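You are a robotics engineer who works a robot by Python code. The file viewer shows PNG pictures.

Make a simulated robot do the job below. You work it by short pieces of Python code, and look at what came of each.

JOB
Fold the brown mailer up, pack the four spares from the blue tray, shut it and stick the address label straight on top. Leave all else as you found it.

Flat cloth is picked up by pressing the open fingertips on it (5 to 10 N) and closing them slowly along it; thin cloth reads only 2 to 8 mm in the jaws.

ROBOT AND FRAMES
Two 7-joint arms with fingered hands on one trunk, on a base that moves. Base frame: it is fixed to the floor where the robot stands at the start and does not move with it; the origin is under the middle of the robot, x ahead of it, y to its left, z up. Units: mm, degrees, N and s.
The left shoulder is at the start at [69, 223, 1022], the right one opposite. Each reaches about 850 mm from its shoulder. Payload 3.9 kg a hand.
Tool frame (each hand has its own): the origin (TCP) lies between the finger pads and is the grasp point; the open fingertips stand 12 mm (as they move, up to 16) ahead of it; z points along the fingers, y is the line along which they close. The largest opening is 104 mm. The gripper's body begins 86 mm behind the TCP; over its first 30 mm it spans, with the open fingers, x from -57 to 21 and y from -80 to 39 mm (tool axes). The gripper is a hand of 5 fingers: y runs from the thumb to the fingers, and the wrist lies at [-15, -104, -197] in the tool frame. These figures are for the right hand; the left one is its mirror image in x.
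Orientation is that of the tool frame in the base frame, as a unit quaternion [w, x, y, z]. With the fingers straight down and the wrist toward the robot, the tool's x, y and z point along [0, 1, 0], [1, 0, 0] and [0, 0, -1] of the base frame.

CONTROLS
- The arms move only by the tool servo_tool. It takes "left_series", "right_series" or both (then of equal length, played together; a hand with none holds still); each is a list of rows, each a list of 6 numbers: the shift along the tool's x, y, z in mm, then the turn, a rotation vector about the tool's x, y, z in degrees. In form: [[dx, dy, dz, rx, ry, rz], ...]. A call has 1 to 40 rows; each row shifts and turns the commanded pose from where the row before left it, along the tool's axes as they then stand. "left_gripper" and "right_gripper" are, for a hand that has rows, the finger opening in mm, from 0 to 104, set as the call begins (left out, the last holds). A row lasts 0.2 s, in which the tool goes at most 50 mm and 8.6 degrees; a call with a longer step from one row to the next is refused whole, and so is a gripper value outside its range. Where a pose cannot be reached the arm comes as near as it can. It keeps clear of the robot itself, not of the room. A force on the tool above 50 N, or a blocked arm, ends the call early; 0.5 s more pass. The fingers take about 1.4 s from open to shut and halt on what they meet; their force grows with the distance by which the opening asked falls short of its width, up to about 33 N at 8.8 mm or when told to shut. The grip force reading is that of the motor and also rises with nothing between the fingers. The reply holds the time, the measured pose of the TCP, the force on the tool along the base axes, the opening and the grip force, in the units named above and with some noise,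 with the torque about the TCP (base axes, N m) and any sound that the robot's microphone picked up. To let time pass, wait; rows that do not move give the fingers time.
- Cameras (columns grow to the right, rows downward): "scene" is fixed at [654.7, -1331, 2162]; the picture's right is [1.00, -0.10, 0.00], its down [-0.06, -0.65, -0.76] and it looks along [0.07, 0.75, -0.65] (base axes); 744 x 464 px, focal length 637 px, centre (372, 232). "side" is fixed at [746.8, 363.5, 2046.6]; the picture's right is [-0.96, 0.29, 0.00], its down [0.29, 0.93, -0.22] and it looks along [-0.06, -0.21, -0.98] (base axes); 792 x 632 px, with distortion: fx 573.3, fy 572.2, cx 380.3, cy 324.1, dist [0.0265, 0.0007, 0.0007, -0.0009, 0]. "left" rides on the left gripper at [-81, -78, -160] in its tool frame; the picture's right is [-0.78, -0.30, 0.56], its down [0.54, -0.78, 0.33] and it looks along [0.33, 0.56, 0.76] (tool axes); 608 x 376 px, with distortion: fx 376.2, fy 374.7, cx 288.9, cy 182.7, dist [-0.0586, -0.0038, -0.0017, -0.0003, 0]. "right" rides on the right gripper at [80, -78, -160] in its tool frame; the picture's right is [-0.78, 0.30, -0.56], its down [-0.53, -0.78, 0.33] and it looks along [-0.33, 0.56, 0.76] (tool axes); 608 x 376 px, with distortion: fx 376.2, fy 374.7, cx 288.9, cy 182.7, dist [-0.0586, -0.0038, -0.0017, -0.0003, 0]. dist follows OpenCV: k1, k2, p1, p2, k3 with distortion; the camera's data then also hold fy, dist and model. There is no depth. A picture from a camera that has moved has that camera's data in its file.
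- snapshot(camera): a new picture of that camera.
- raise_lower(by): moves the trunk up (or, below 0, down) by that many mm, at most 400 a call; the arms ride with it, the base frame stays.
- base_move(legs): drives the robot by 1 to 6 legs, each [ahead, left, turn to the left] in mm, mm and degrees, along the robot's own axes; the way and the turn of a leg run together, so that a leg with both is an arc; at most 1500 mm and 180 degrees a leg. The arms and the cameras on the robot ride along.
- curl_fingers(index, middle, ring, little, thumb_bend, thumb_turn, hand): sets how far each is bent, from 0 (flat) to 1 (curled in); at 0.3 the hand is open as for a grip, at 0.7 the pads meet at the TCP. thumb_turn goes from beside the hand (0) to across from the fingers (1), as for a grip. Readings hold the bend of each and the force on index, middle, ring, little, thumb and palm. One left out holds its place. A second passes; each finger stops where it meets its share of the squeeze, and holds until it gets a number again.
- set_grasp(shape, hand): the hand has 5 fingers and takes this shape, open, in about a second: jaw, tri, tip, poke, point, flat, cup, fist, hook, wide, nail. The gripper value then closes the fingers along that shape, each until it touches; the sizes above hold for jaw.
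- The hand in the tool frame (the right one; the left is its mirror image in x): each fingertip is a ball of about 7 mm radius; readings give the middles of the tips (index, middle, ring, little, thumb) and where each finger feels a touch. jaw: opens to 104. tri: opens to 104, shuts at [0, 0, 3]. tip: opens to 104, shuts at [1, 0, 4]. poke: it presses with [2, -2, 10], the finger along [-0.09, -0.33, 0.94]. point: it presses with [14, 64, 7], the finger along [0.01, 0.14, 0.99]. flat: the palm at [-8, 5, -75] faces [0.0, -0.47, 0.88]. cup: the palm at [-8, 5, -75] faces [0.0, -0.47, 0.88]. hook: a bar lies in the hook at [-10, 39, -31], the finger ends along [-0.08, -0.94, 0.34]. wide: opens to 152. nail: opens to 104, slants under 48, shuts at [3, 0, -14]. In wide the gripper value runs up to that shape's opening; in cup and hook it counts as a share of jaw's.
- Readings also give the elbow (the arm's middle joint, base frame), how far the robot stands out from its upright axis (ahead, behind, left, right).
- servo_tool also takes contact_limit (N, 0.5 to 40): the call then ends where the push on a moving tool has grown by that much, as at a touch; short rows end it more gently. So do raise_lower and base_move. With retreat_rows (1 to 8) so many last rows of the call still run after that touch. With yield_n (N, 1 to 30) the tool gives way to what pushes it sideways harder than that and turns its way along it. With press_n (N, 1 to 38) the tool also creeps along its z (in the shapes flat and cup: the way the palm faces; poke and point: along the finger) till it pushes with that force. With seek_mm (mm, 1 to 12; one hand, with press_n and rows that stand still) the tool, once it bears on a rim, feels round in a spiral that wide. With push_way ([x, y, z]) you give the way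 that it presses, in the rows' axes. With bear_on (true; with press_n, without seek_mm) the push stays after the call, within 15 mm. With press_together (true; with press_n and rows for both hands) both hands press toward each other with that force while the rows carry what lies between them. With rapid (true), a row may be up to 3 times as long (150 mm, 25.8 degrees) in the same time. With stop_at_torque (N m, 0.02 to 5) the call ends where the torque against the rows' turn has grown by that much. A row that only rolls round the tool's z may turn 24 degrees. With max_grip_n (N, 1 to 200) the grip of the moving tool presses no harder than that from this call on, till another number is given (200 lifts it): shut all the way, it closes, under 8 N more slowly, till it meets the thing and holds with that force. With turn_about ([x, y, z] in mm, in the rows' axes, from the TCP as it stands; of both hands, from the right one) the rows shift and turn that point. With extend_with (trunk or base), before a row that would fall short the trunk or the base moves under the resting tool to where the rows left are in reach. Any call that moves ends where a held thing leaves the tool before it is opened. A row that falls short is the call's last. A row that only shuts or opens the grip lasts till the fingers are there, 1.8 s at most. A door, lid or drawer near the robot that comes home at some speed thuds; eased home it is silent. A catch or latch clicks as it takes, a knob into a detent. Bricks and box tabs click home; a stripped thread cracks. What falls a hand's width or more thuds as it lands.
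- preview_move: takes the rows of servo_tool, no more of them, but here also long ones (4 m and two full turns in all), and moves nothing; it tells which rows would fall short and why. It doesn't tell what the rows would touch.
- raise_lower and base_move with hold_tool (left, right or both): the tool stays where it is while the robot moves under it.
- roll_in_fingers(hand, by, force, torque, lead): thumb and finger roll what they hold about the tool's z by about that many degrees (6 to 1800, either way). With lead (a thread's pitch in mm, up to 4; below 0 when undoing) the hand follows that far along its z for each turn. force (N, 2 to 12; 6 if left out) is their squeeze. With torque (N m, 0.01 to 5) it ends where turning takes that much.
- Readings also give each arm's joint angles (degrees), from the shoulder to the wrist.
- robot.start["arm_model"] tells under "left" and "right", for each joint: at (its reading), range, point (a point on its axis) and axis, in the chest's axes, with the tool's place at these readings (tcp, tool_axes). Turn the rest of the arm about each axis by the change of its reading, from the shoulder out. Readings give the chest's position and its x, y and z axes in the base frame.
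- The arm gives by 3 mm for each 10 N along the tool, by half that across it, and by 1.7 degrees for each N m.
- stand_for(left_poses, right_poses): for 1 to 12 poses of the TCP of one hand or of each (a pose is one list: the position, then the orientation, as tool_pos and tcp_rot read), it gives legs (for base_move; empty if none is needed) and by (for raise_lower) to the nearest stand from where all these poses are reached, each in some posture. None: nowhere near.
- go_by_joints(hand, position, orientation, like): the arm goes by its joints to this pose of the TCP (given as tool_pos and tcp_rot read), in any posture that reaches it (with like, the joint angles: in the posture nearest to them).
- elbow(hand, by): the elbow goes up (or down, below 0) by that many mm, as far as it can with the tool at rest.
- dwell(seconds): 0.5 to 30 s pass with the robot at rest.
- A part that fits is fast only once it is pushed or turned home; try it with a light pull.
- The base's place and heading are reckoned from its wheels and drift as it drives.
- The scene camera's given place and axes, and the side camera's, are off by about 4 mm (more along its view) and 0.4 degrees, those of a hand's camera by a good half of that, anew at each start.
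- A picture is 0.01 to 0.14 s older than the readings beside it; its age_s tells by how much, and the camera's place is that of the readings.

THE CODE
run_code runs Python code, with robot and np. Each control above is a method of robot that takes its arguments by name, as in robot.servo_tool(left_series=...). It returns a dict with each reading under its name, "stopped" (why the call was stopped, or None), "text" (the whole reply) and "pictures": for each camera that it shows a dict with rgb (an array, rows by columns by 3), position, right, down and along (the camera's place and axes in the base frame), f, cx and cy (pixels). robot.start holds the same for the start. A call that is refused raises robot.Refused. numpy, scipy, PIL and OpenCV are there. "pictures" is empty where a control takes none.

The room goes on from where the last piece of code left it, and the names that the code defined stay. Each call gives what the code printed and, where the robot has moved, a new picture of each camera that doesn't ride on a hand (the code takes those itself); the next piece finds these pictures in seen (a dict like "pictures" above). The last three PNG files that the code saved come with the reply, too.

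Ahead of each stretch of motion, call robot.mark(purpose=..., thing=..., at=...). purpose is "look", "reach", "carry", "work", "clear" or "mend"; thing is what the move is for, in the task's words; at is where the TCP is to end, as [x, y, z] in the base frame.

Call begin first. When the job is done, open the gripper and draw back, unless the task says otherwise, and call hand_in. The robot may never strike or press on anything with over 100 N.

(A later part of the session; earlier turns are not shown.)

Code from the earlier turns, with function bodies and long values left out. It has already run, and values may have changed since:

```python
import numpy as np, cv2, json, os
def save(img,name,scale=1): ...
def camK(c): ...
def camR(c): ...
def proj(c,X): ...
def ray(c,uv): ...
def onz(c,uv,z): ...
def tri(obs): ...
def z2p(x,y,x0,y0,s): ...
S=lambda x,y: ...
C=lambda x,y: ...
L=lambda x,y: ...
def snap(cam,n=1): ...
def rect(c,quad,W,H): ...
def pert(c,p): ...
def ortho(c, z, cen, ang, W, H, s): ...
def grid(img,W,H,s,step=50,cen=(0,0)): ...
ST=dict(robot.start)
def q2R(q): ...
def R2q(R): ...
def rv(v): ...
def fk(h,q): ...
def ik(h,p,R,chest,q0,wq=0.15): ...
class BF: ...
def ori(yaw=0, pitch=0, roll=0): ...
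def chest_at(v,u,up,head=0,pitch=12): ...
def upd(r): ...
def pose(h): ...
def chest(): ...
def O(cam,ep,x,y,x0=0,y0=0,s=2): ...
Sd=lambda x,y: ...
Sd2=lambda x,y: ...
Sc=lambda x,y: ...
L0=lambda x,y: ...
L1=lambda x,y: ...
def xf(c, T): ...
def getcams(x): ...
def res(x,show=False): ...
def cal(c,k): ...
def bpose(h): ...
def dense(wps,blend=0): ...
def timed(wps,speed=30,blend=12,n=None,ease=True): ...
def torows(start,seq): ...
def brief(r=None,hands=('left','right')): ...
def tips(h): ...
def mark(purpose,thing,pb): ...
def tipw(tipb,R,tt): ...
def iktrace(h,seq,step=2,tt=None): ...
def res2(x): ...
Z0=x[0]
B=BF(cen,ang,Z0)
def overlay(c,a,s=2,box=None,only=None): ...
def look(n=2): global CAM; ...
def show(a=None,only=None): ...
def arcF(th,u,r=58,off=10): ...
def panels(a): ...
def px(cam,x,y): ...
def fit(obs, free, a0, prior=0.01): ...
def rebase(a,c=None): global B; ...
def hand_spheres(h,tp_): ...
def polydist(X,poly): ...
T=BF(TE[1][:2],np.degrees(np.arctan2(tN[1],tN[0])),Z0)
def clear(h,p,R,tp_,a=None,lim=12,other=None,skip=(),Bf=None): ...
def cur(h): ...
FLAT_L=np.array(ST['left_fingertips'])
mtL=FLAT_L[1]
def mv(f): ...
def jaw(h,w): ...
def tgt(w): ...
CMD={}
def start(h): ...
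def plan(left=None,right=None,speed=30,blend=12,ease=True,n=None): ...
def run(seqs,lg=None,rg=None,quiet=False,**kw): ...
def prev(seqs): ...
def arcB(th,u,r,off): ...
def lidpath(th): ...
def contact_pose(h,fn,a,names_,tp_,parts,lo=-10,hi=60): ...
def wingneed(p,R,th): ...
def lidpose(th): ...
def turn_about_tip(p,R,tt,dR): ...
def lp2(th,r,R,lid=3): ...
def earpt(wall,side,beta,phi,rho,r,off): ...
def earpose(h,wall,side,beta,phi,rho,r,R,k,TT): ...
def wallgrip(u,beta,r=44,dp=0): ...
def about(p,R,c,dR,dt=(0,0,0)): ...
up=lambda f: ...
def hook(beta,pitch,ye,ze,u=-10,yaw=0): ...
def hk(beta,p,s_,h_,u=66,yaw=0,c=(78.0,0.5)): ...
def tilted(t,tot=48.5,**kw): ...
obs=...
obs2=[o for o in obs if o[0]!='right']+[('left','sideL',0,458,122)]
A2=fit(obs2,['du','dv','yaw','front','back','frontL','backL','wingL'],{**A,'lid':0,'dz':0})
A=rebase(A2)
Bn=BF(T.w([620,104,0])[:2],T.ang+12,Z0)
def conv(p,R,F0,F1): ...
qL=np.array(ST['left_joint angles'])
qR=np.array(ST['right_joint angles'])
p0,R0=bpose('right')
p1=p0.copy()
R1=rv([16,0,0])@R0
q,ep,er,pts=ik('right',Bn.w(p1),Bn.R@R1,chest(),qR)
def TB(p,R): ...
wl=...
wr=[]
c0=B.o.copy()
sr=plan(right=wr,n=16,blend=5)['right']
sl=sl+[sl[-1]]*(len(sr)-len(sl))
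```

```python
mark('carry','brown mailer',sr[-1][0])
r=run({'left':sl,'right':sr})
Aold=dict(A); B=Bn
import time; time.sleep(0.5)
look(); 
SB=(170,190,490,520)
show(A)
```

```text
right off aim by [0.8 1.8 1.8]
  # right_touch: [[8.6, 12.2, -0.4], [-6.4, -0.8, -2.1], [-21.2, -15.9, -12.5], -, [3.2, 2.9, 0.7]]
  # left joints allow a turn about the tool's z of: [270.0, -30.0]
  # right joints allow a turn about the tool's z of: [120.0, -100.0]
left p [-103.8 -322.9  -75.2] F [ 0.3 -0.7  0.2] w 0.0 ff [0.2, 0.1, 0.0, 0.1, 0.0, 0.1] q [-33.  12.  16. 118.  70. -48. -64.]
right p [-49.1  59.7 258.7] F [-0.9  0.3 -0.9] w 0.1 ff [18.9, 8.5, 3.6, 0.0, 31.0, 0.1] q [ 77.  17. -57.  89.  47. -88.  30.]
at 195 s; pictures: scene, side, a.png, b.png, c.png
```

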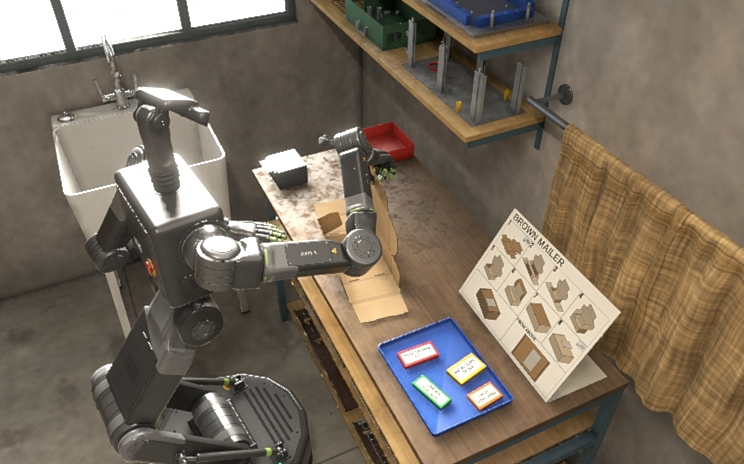

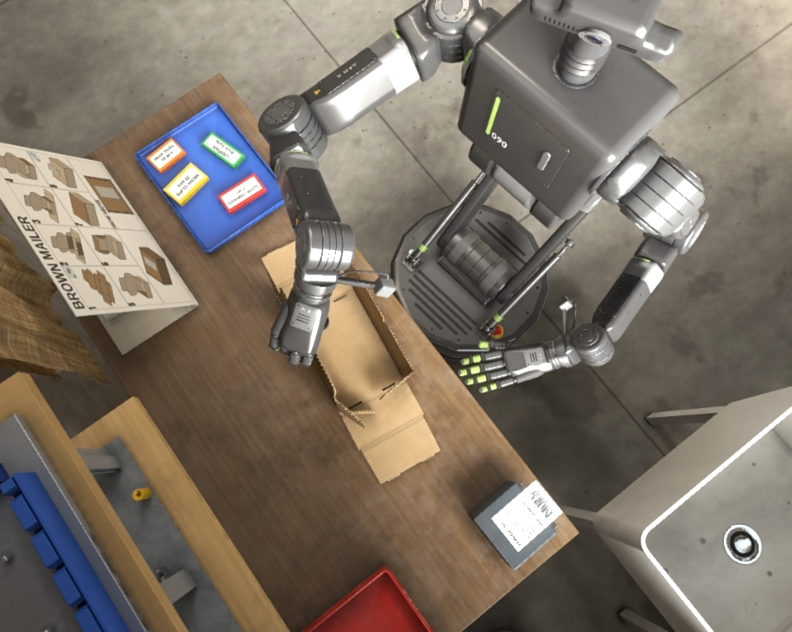

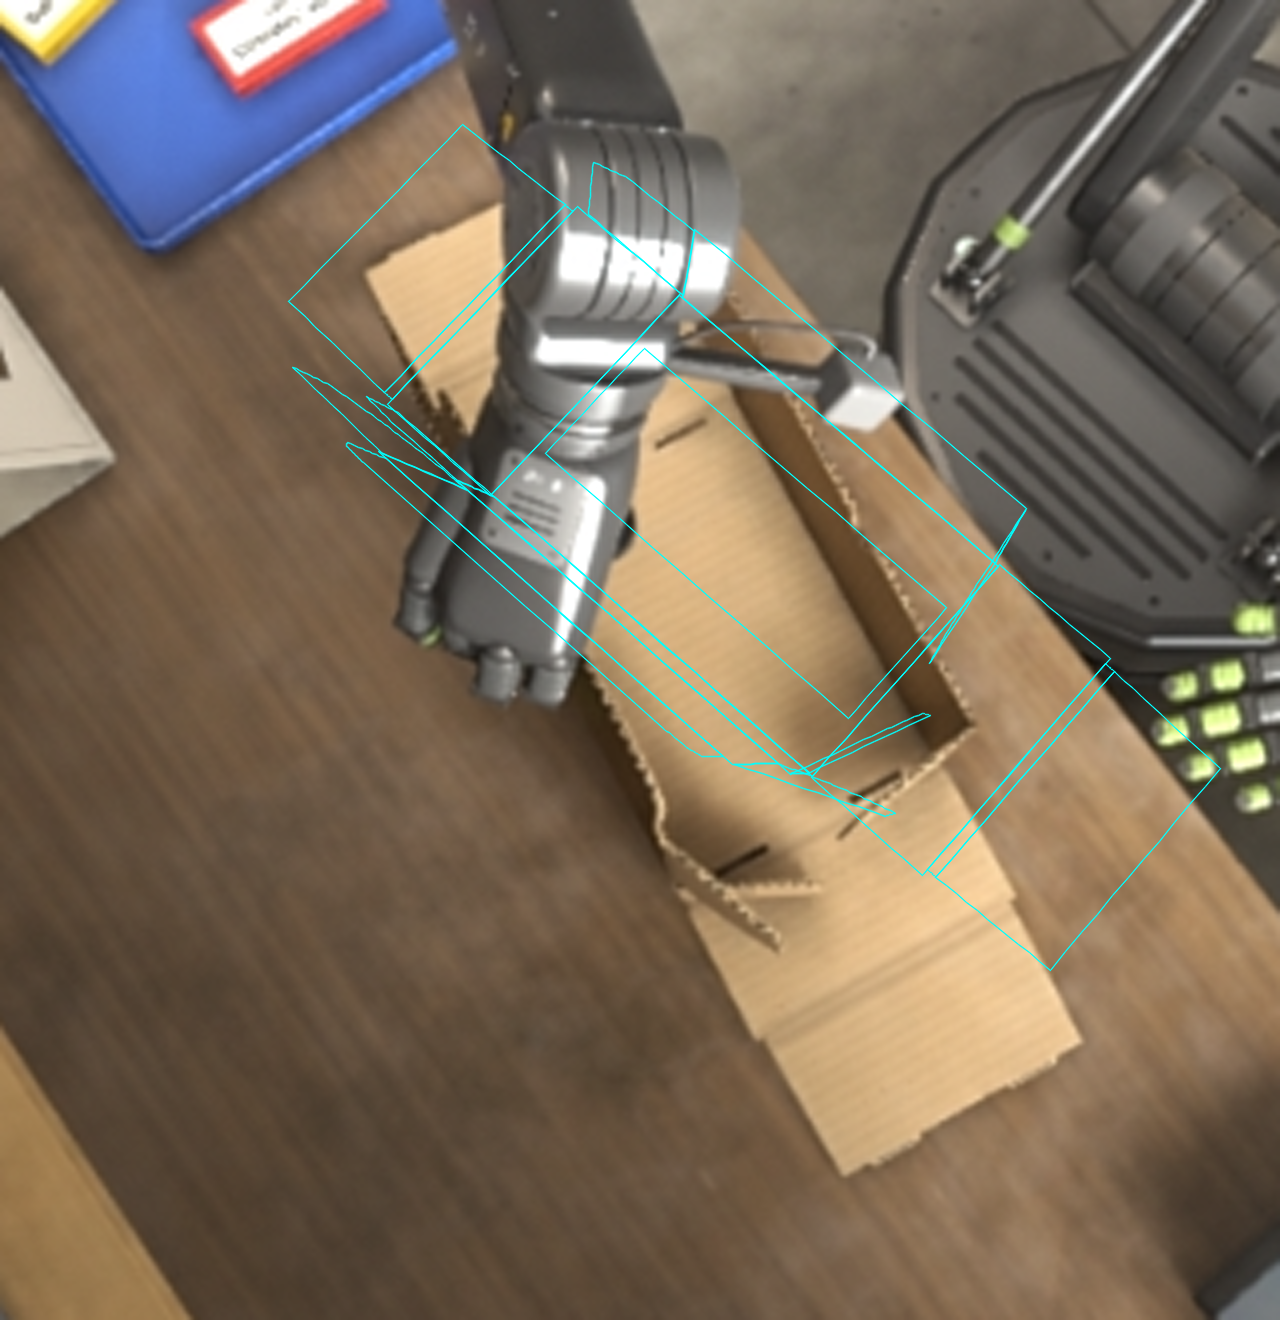

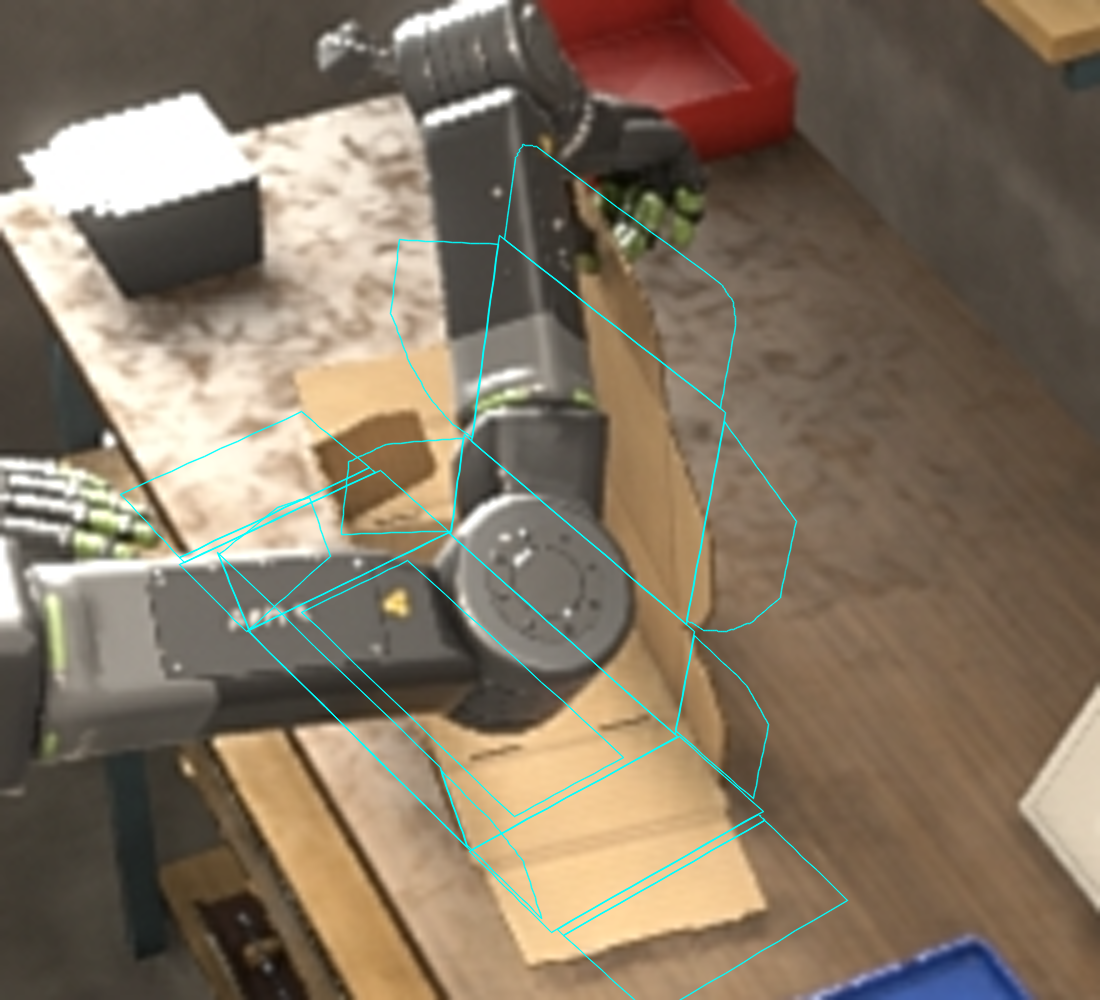

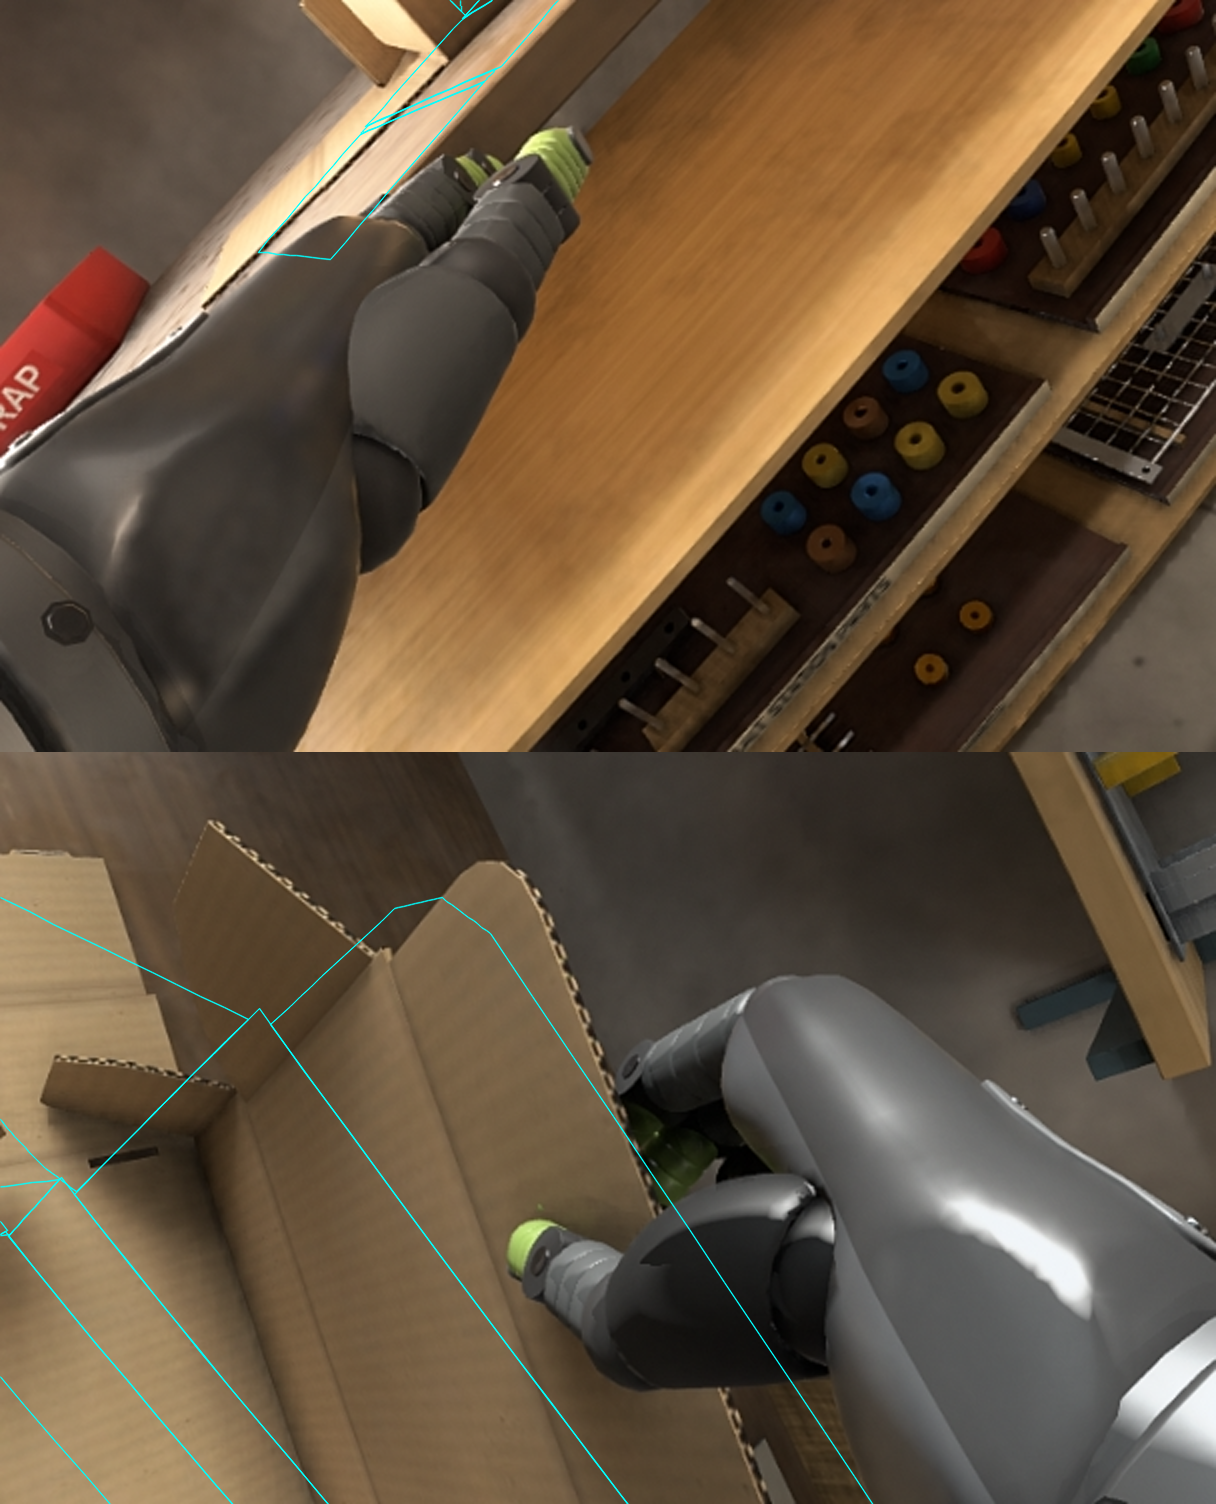

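```python
obs=[('side','inL',1,1081,1042),('side','inL',2,845,1175),('side','sideL',1,1017,897),('side','sideL',2,757,1040),('side','front',3,972,725),('side','frontL',1,838,838),('side','backL',1,822,890),('side','inR',2,367,272),('side','slots',0,875,787),('side','slots',3,742,860),('side','slots',1,681,433),
('scene','inR',2,765,908),('scene','inR',1,528,966),('scene','slots',2,622,724),('scene','slots',1,497,753),('scene','inL',1,294,373),
('right','lid',3,387,950),('right','wingL',5,210,822),('right','slots',3,124,1157),('right','sideL',2,155,995),('right','inL',2,103,858),('right','back',3,235,1090),('right','backL',1,42,1102),('left','sideL',0,447,62),('left','inL',1,205,305)]
A2=fit(obs,['du','dv','yaw','front','back','lid','frontL','backL','wingL','rx','dz'],{**A,'yaw':-20})
A=rebase(A2); print('centre T',T.l(B.o),'rel',B.ang-T.ang)
show(A)
upd(robot.preview_move(right_series=[[0,0,0,0,0,0]])) if False else None
print(tips('right')); print(bpose('right'))
```

```text
{'front': 77.3, 'du': -27.8, 'dv': 59.0, 'yaw': -20.1, 'back': 92.3, 'lid': -0.5, 'frontL': 79.8, 'frontR': 0, 'rx': 0.7, 'dz': 0.6, 'wingL': 23.0, 'backL': 63.9, 'ry': 0, 'sideL': 0, 'sideR': 0, 'inL': 0}
res [0.6 1.1 1.4 1.1 0.4 0.7 1.  0.4 0.3 0.5 0.2 0.7 0.3 0.8 0.1 0.6 0.4 1.7 1.7 1.2 1.7 0.4 1.9 2.5 1. ]
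frame [748.6 142.6 823.7] 12.0
centre T [580.5 155.9   0. ] rel -8.100000000000001
[[-20.1  69.3 259.2]
 [ -2.1  70.8 267.7]
 [ 18.3  69.9 278.7]
 [  9.  106.7 276.8]
 [-10.   57.9 256.7]]
(array([ -6.3,  62. , 258.7]), array([[-0.7, -0.7,  0. ],
       [-0.7,  0.7,  0.1],
       [-0.1,  0.1, -1. ]]))
at 195 s; pictures: a.png, b.png, c.png
```

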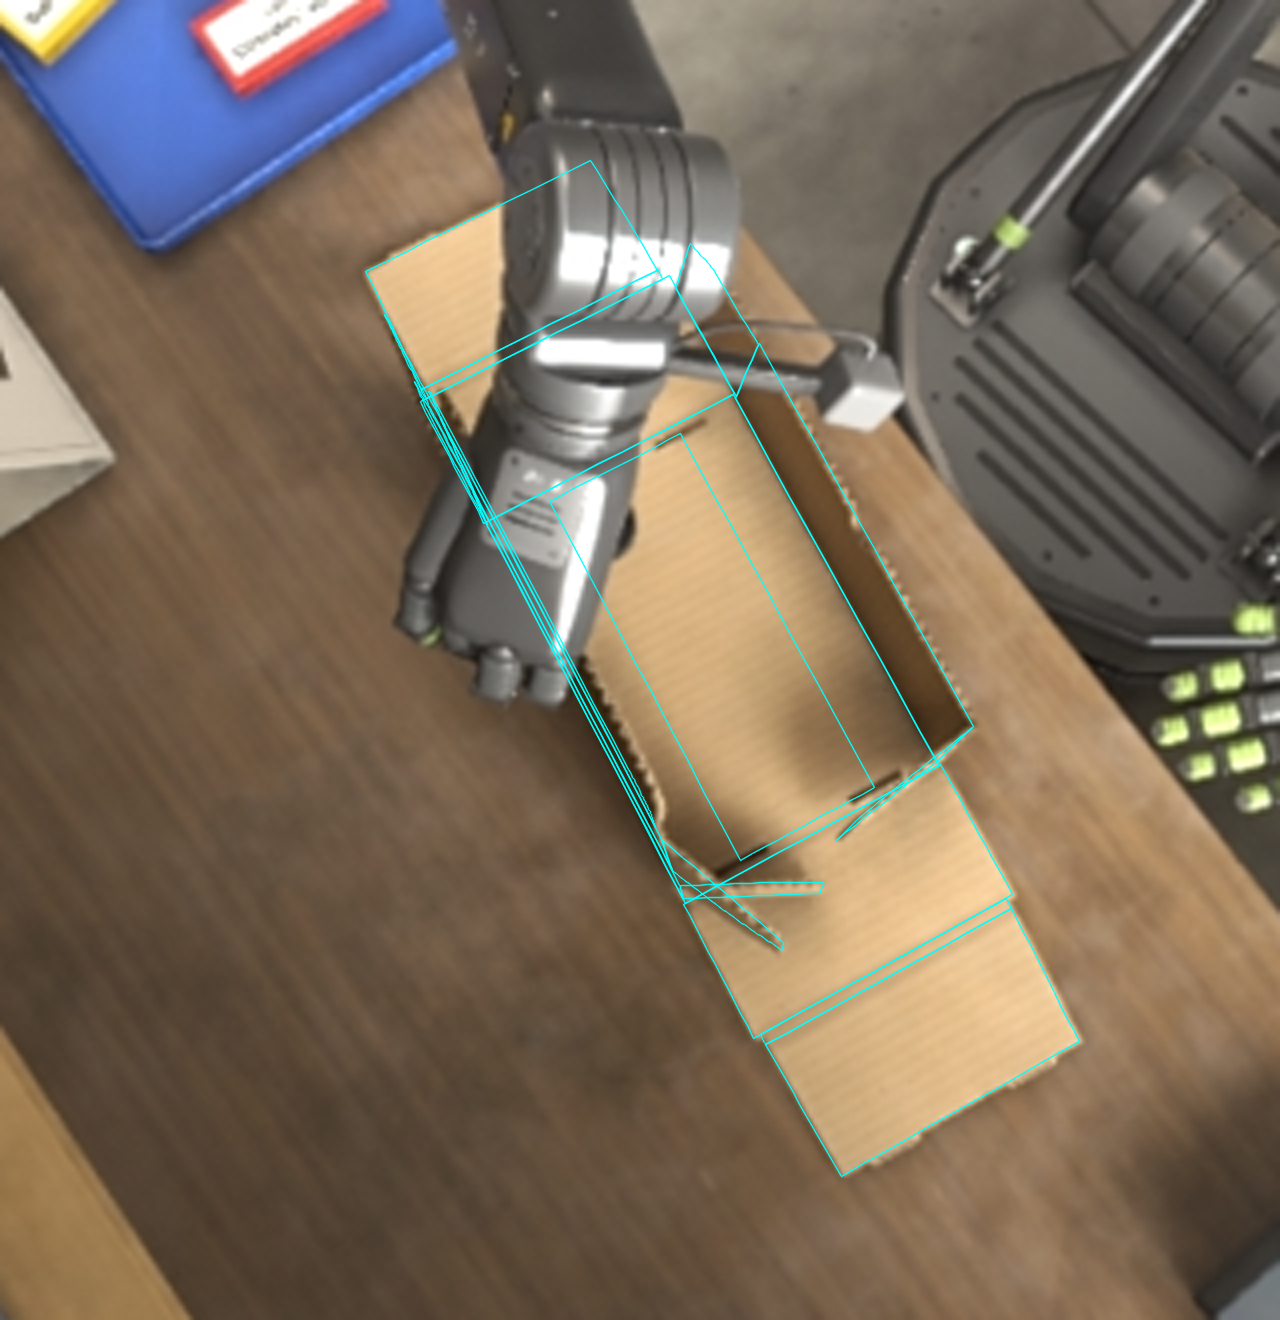

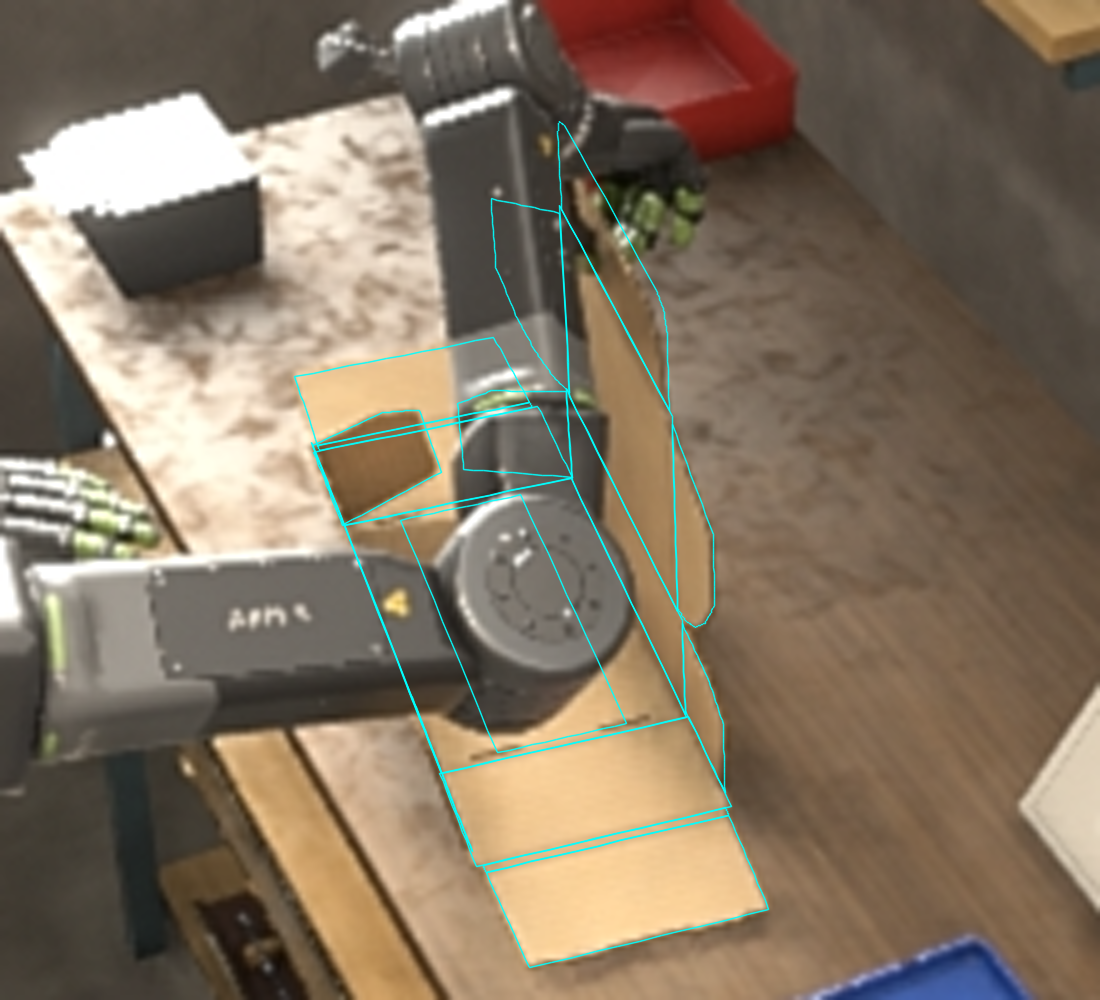

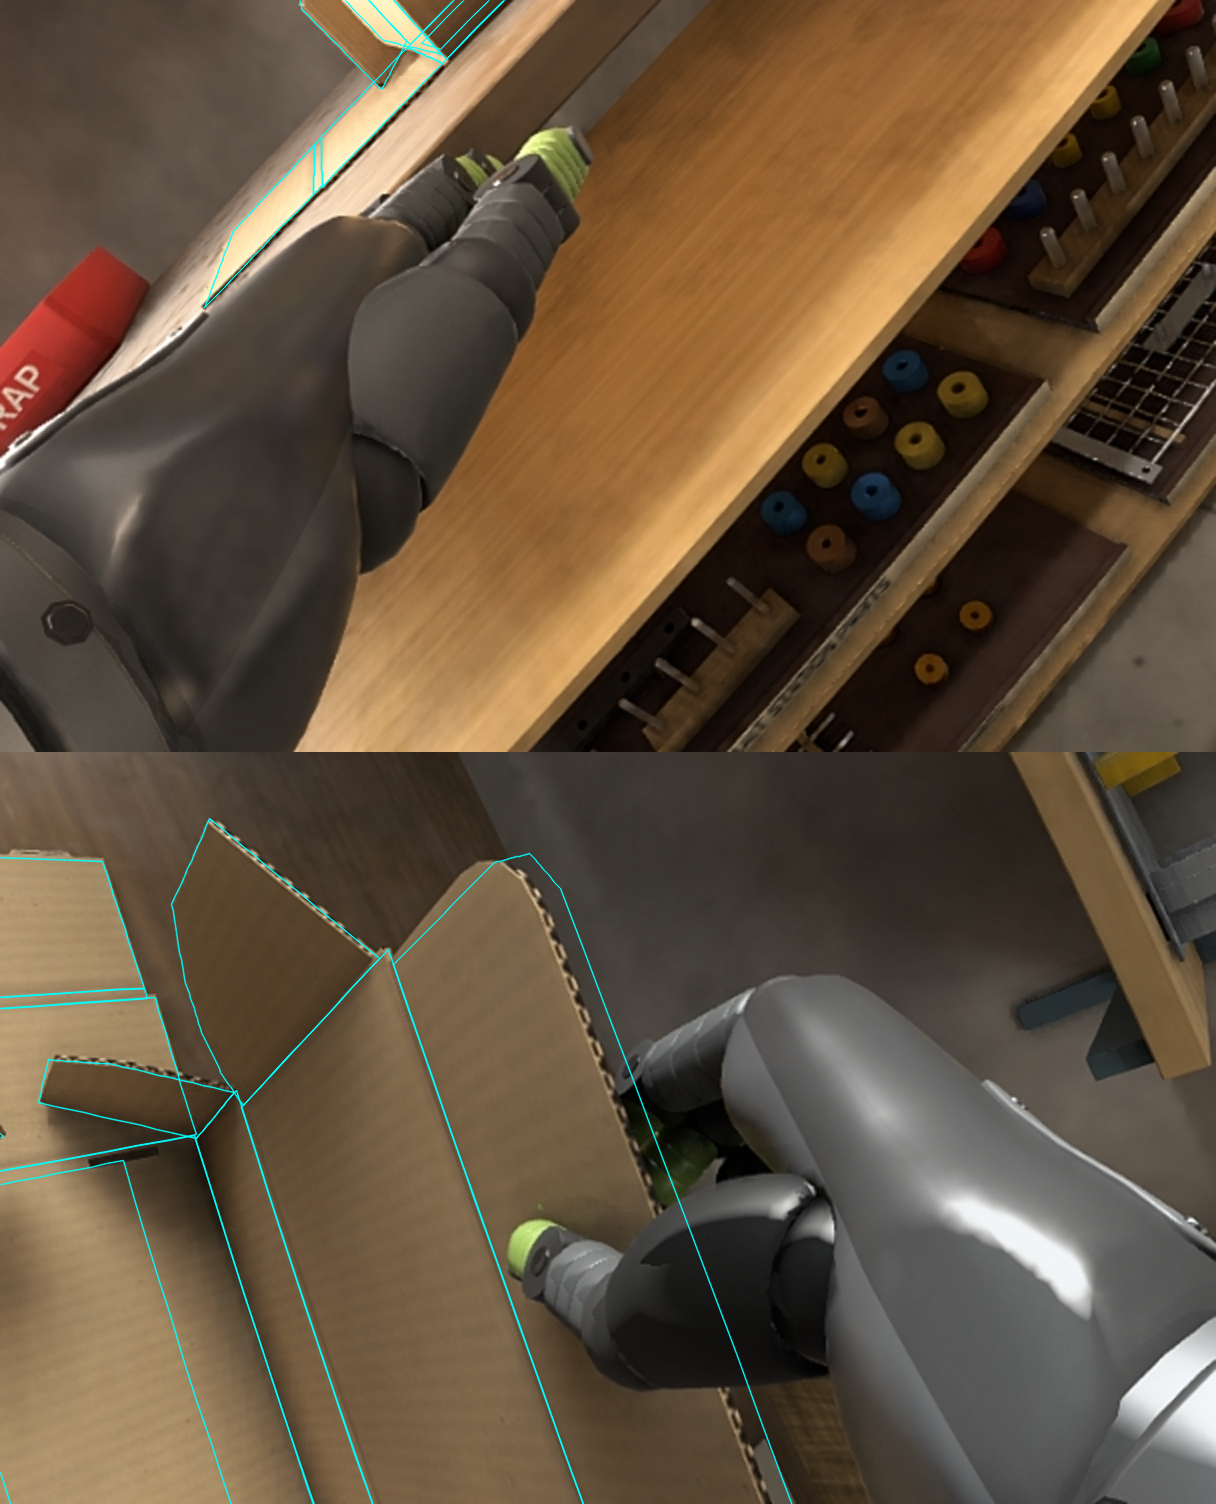

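```python
Bn=BF(T.w([620,92,0])[:2],T.ang+13,Z0)
p0,R0=bpose('right'); CMD.pop('right',None)
wr=[]; c0=B.o.copy()
for t in np.linspace(0,1,7)[1:]:
    F=BF((c0*(1-t)+Bn.o*t)[:2],B.ang*(1-t)+Bn.ang*t,Z0)
    p,R=about(p0,R0,[0,76.5,0],rv([-9*t,0,0]))
    wr.append(conv(p,R,F,B))
sr=plan(right=wr,n=12,blend=5)['right']
q,ep,er,pts=ik('right',B.w(sr[-1][0]),B.R@sr[-1][1],chest(),np.array(ST['right_joint angles'])); print(np.round(q),ep,er)
if prev({'right':sr}):
    mark('carry','brown mailer',sr[-1][0])
    r=run({'right':sr}); B=Bn; A['back']=83
    time.sleep(0.4); look(); show(A)
```

```text
[ 86.  23. -67.  84.  76. -77.  11.] 0.0010587710168974956 0.0012192973976719688
every row is in reach
  # right_touch: [[8.1, 13.1, 2.8], [-5.9, -1.9, -1.6], [-21.4, -19.2, -16.2], -, [3.2, 2.9, 0.3]]
  # right joints allow a turn about the tool's z of: [140.0, -80.0]
right p [  3.5  36.  258.3] F [-0.2 -0.6  3.2] w 0.2 ff [24.3, 5.8, 1.9, 0.1, 31.8, 0.1] q [ 76.  18. -52.  85.  65. -88.   8.]
at 198 s; pictures: scene, side, a.png, b.png, c.png
```

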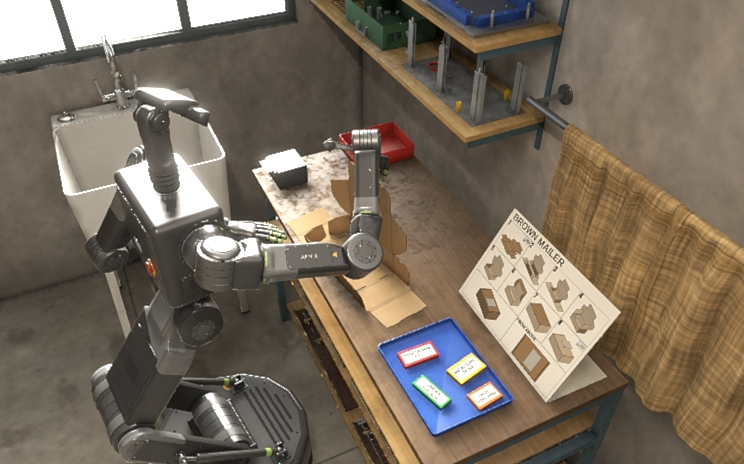

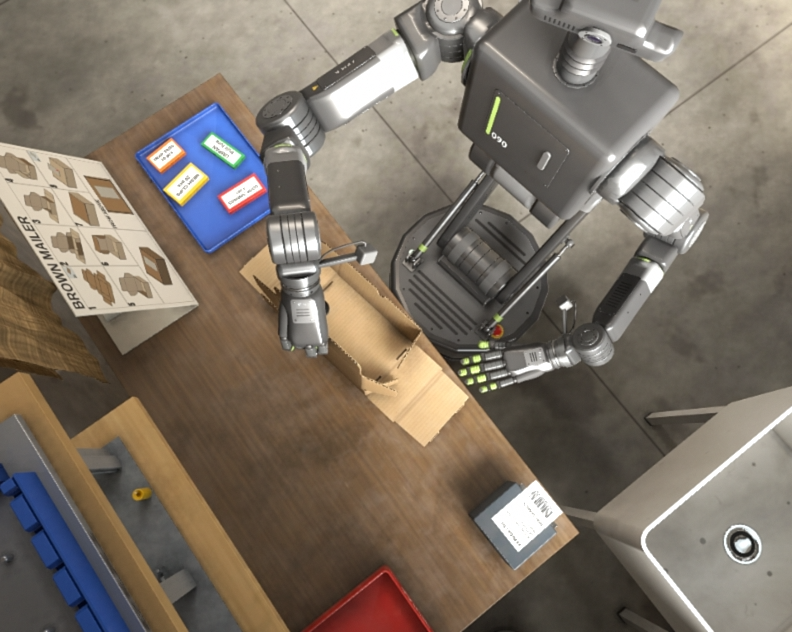

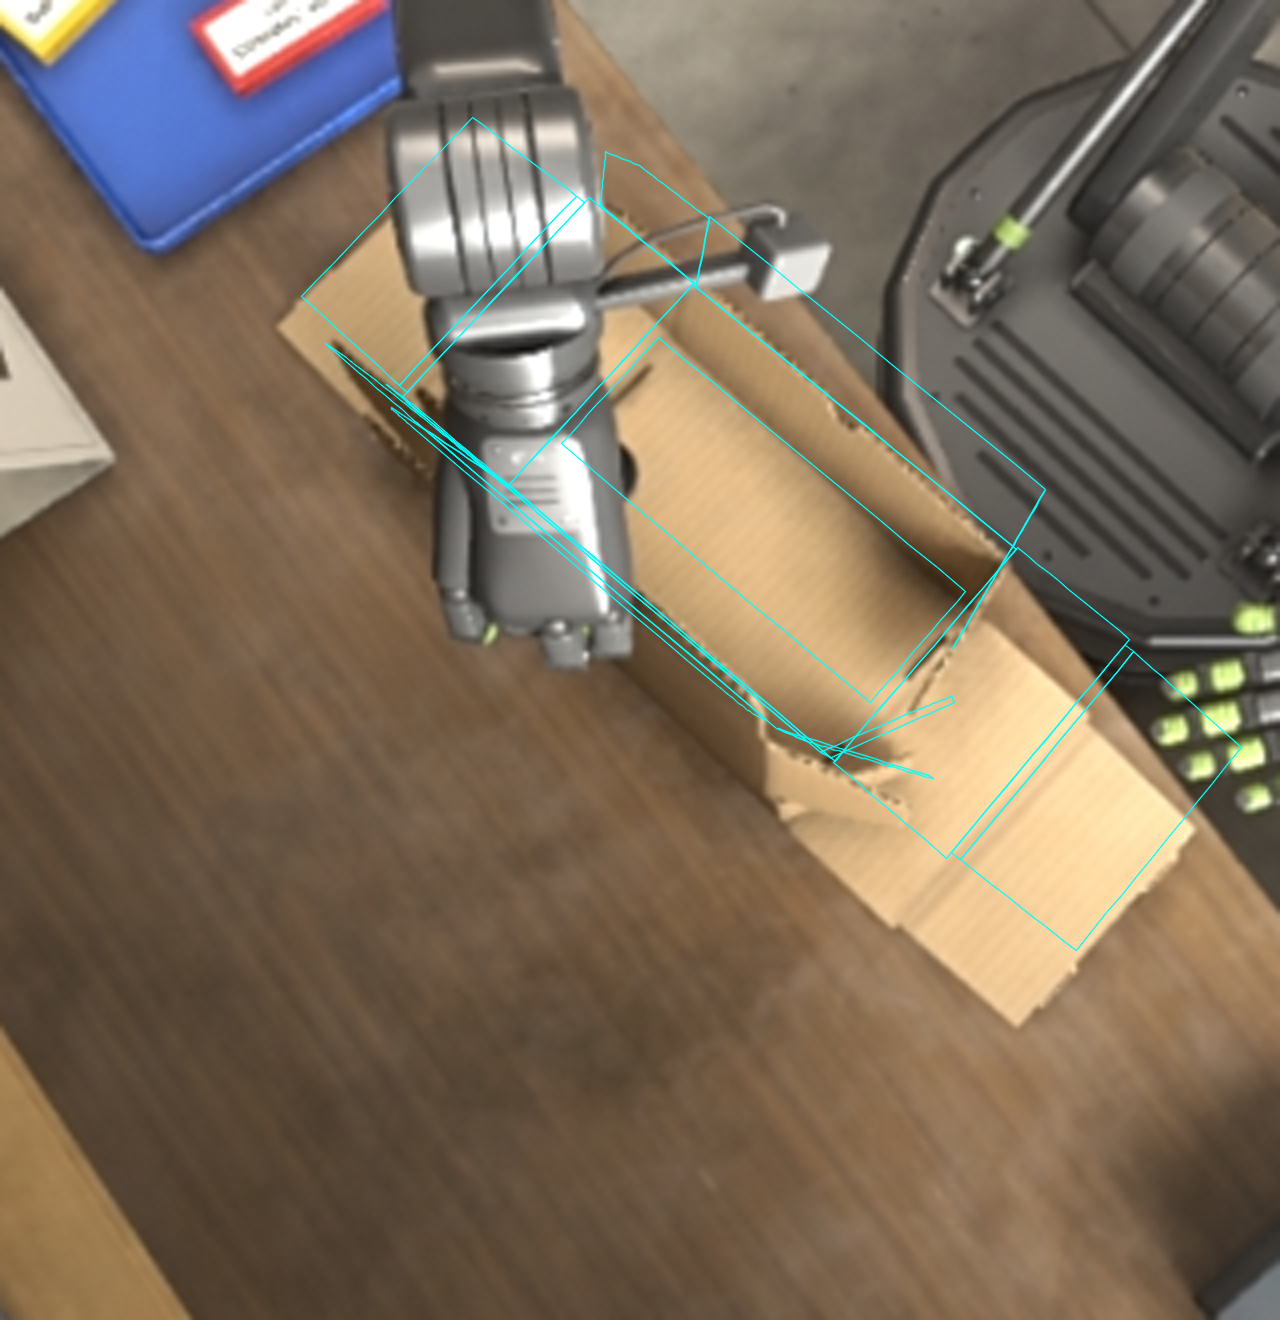

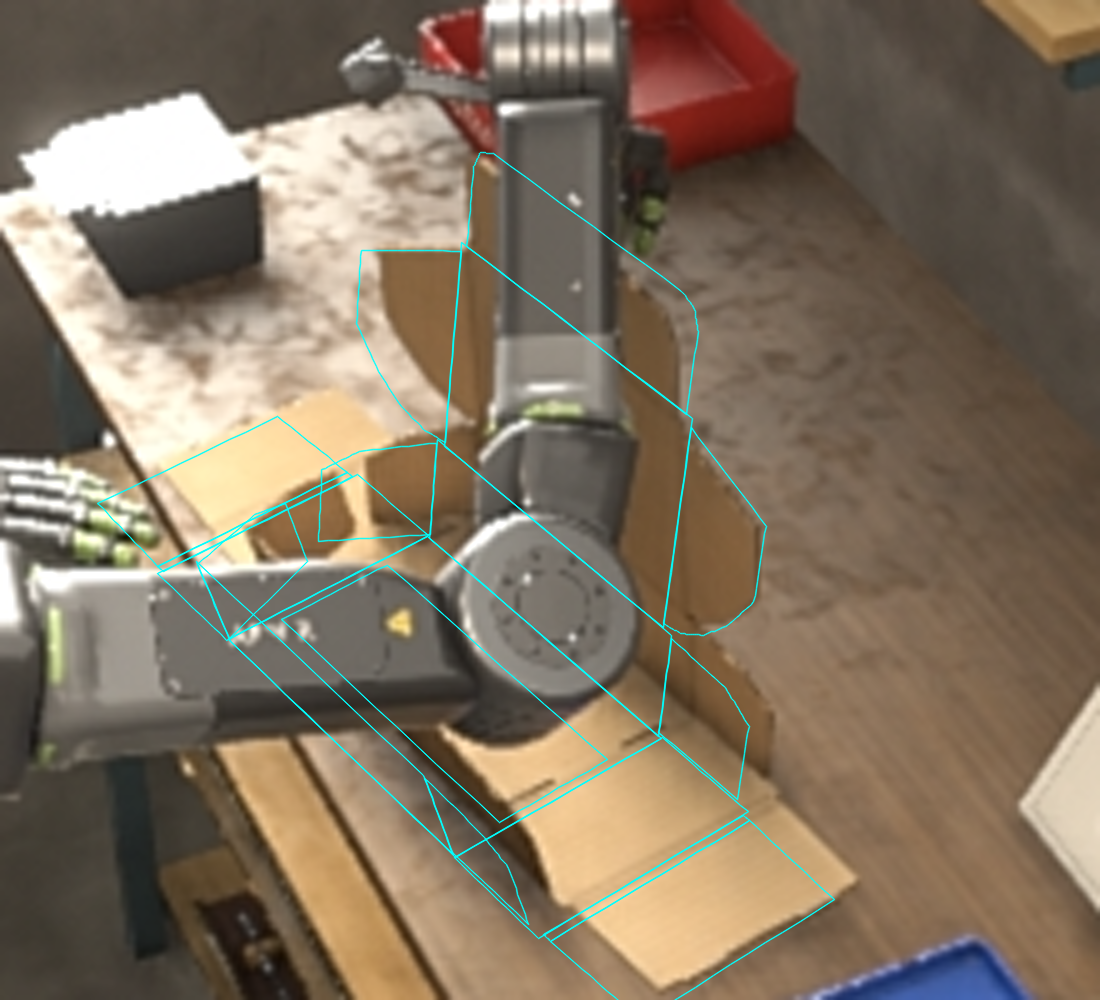

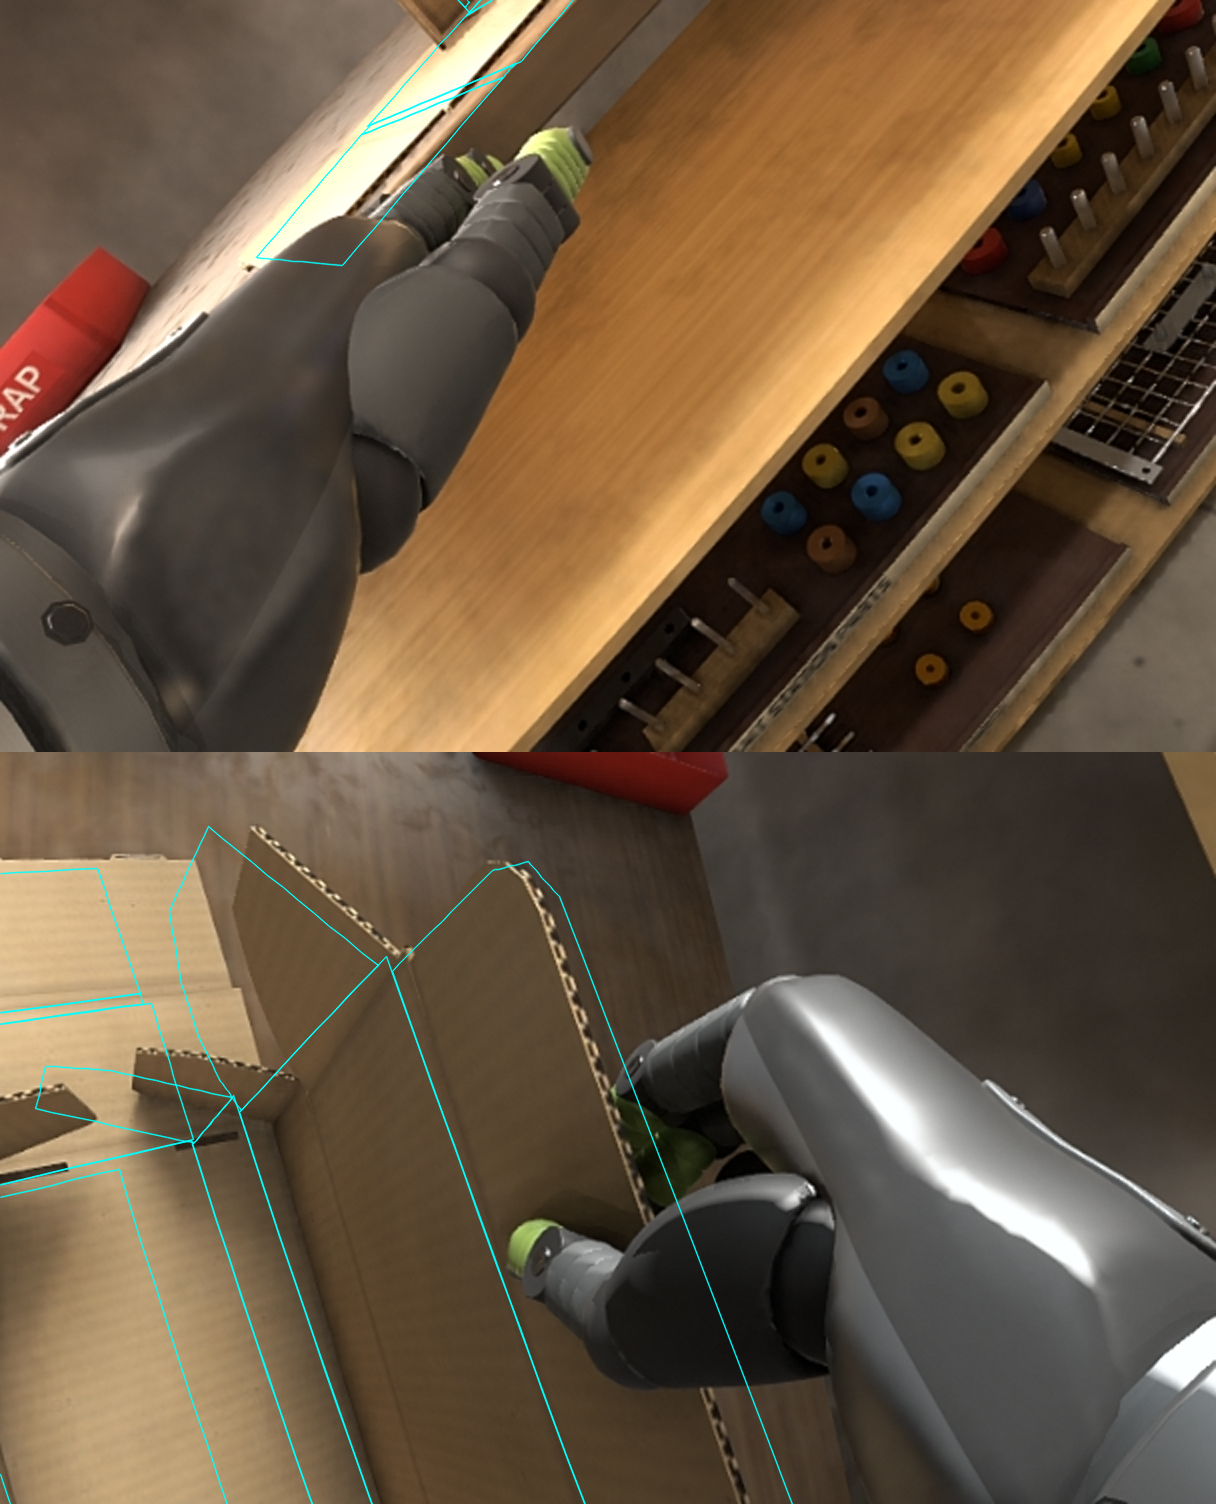

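```python
obs=[('side','inL',1,1196,828),('side','inL',2,1018,1025),('side','sideL',1,1090,715),('side','sideL',2,892,927),('side','front',3,1012,555),('side','frontL',1,910,708),('side','inR',2,278,325),
('scene','inR',2,857,882),('scene','inR',1,663,988),('scene','inL',1,160,470),('scene','inL',2,332,391),('scene','sideR',2,778,797),
('right','lid',3,410,950),('right','wingL',5,253,828),('right','slots',3,207,1141),('right','sideL',2,242,988),('right','inL',2,194,860),('right','back',3,298,1080),('right','backL',1,133,1090)]
A2=fit(obs,['du','dv','yaw','front','back','lid','frontL','backL','wingL','rx','dz'],{**A,'dv':30,'back':90})
A=rebase(A2); print('centre T',T.l(B.o),'rel',B.ang-T.ang)
print(T.l(B.w(panels(A)['inL'])))
print(tips('right')); print(bpose('right'),start('right')[0])
```

```text
{'front': 71.5, 'du': -5.3, 'dv': 37.0, 'yaw': -3.0, 'back': 93.8, 'lid': -1.7, 'frontL': 80.8, 'frontR': 0, 'rx': -0.7, 'dz': 0.7, 'wingL': 23.4, 'backL': 64.2, 'ry': 0, 'sideL': 0, 'sideR': 0, 'inL': 0}
res [0.8 1.1 0.6 0.5 0.7 0.9 0.7 0.7 0.3 1.6 1.6 1.1 0.5 0.6 1.1 2.1 1.8 0.3 1. ]
frame [730.2 108.2 823.7] 30.1
centre T [606.5 126.9   0. ] rel 10.0
[[420.3  19.4   1.6]
 [344.5   9.1   1.6]
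 [320.  147.9  -0.2]
 [394.8 164.2  -0.2]]
[[-20.5  72.8 257.7]
 [ -1.6  75.1 265.7]
 [ 19.6  74.9 279.3]
 [  7.2 113.9 269.1]
 [ -9.5  61.7 257. ]]
(array([ -6. ,  66.3, 258.3]), array([[-0.7, -0.7,  0. ],
       [-0.7,  0.7, -0. ],
       [ 0. , -0.1, -1. ]])) [ -4.5  65.5 257.8]
at 198 s; pictures: none, as the robot has not moved
```

```python
p0,R0=start('right')
R1=rv([-3,0,2])@R0
sr=plan(right=[(p0+[0,0,6],R0),(p0+[5,-24,6],R1)],n=6,blend=3)['right']
mark('carry','brown mailer',sr[-1][0])
r=run({'right':sr})
time.sleep(0.4); look(); show({**A,'dv':-42,'du':5,'back':86})
```

```text
# left_touch: [-, [11.9, 91.9, -44.7], -, -, -]
  # right_touch: [[8.3, 12.9, 3.1], [-6.9, -2.7, -2.0], [-20.8, -17.3, -15.3], -, [1.7, 3.0, 0.2]]
  # right joints allow a turn about the tool's z of: [150.0, -80.0]
right p [ -1.1  41.  264.7] F [-0.1  1.  -0.1] w 0.3 ff [22.2, 8.1, 3.4, 0.1, 33.4, 0.0] q [ 76.  20. -51.  88.  69. -91.   8.]
at 199 s; pictures: scene, side, a.png, b.png, c.png
```

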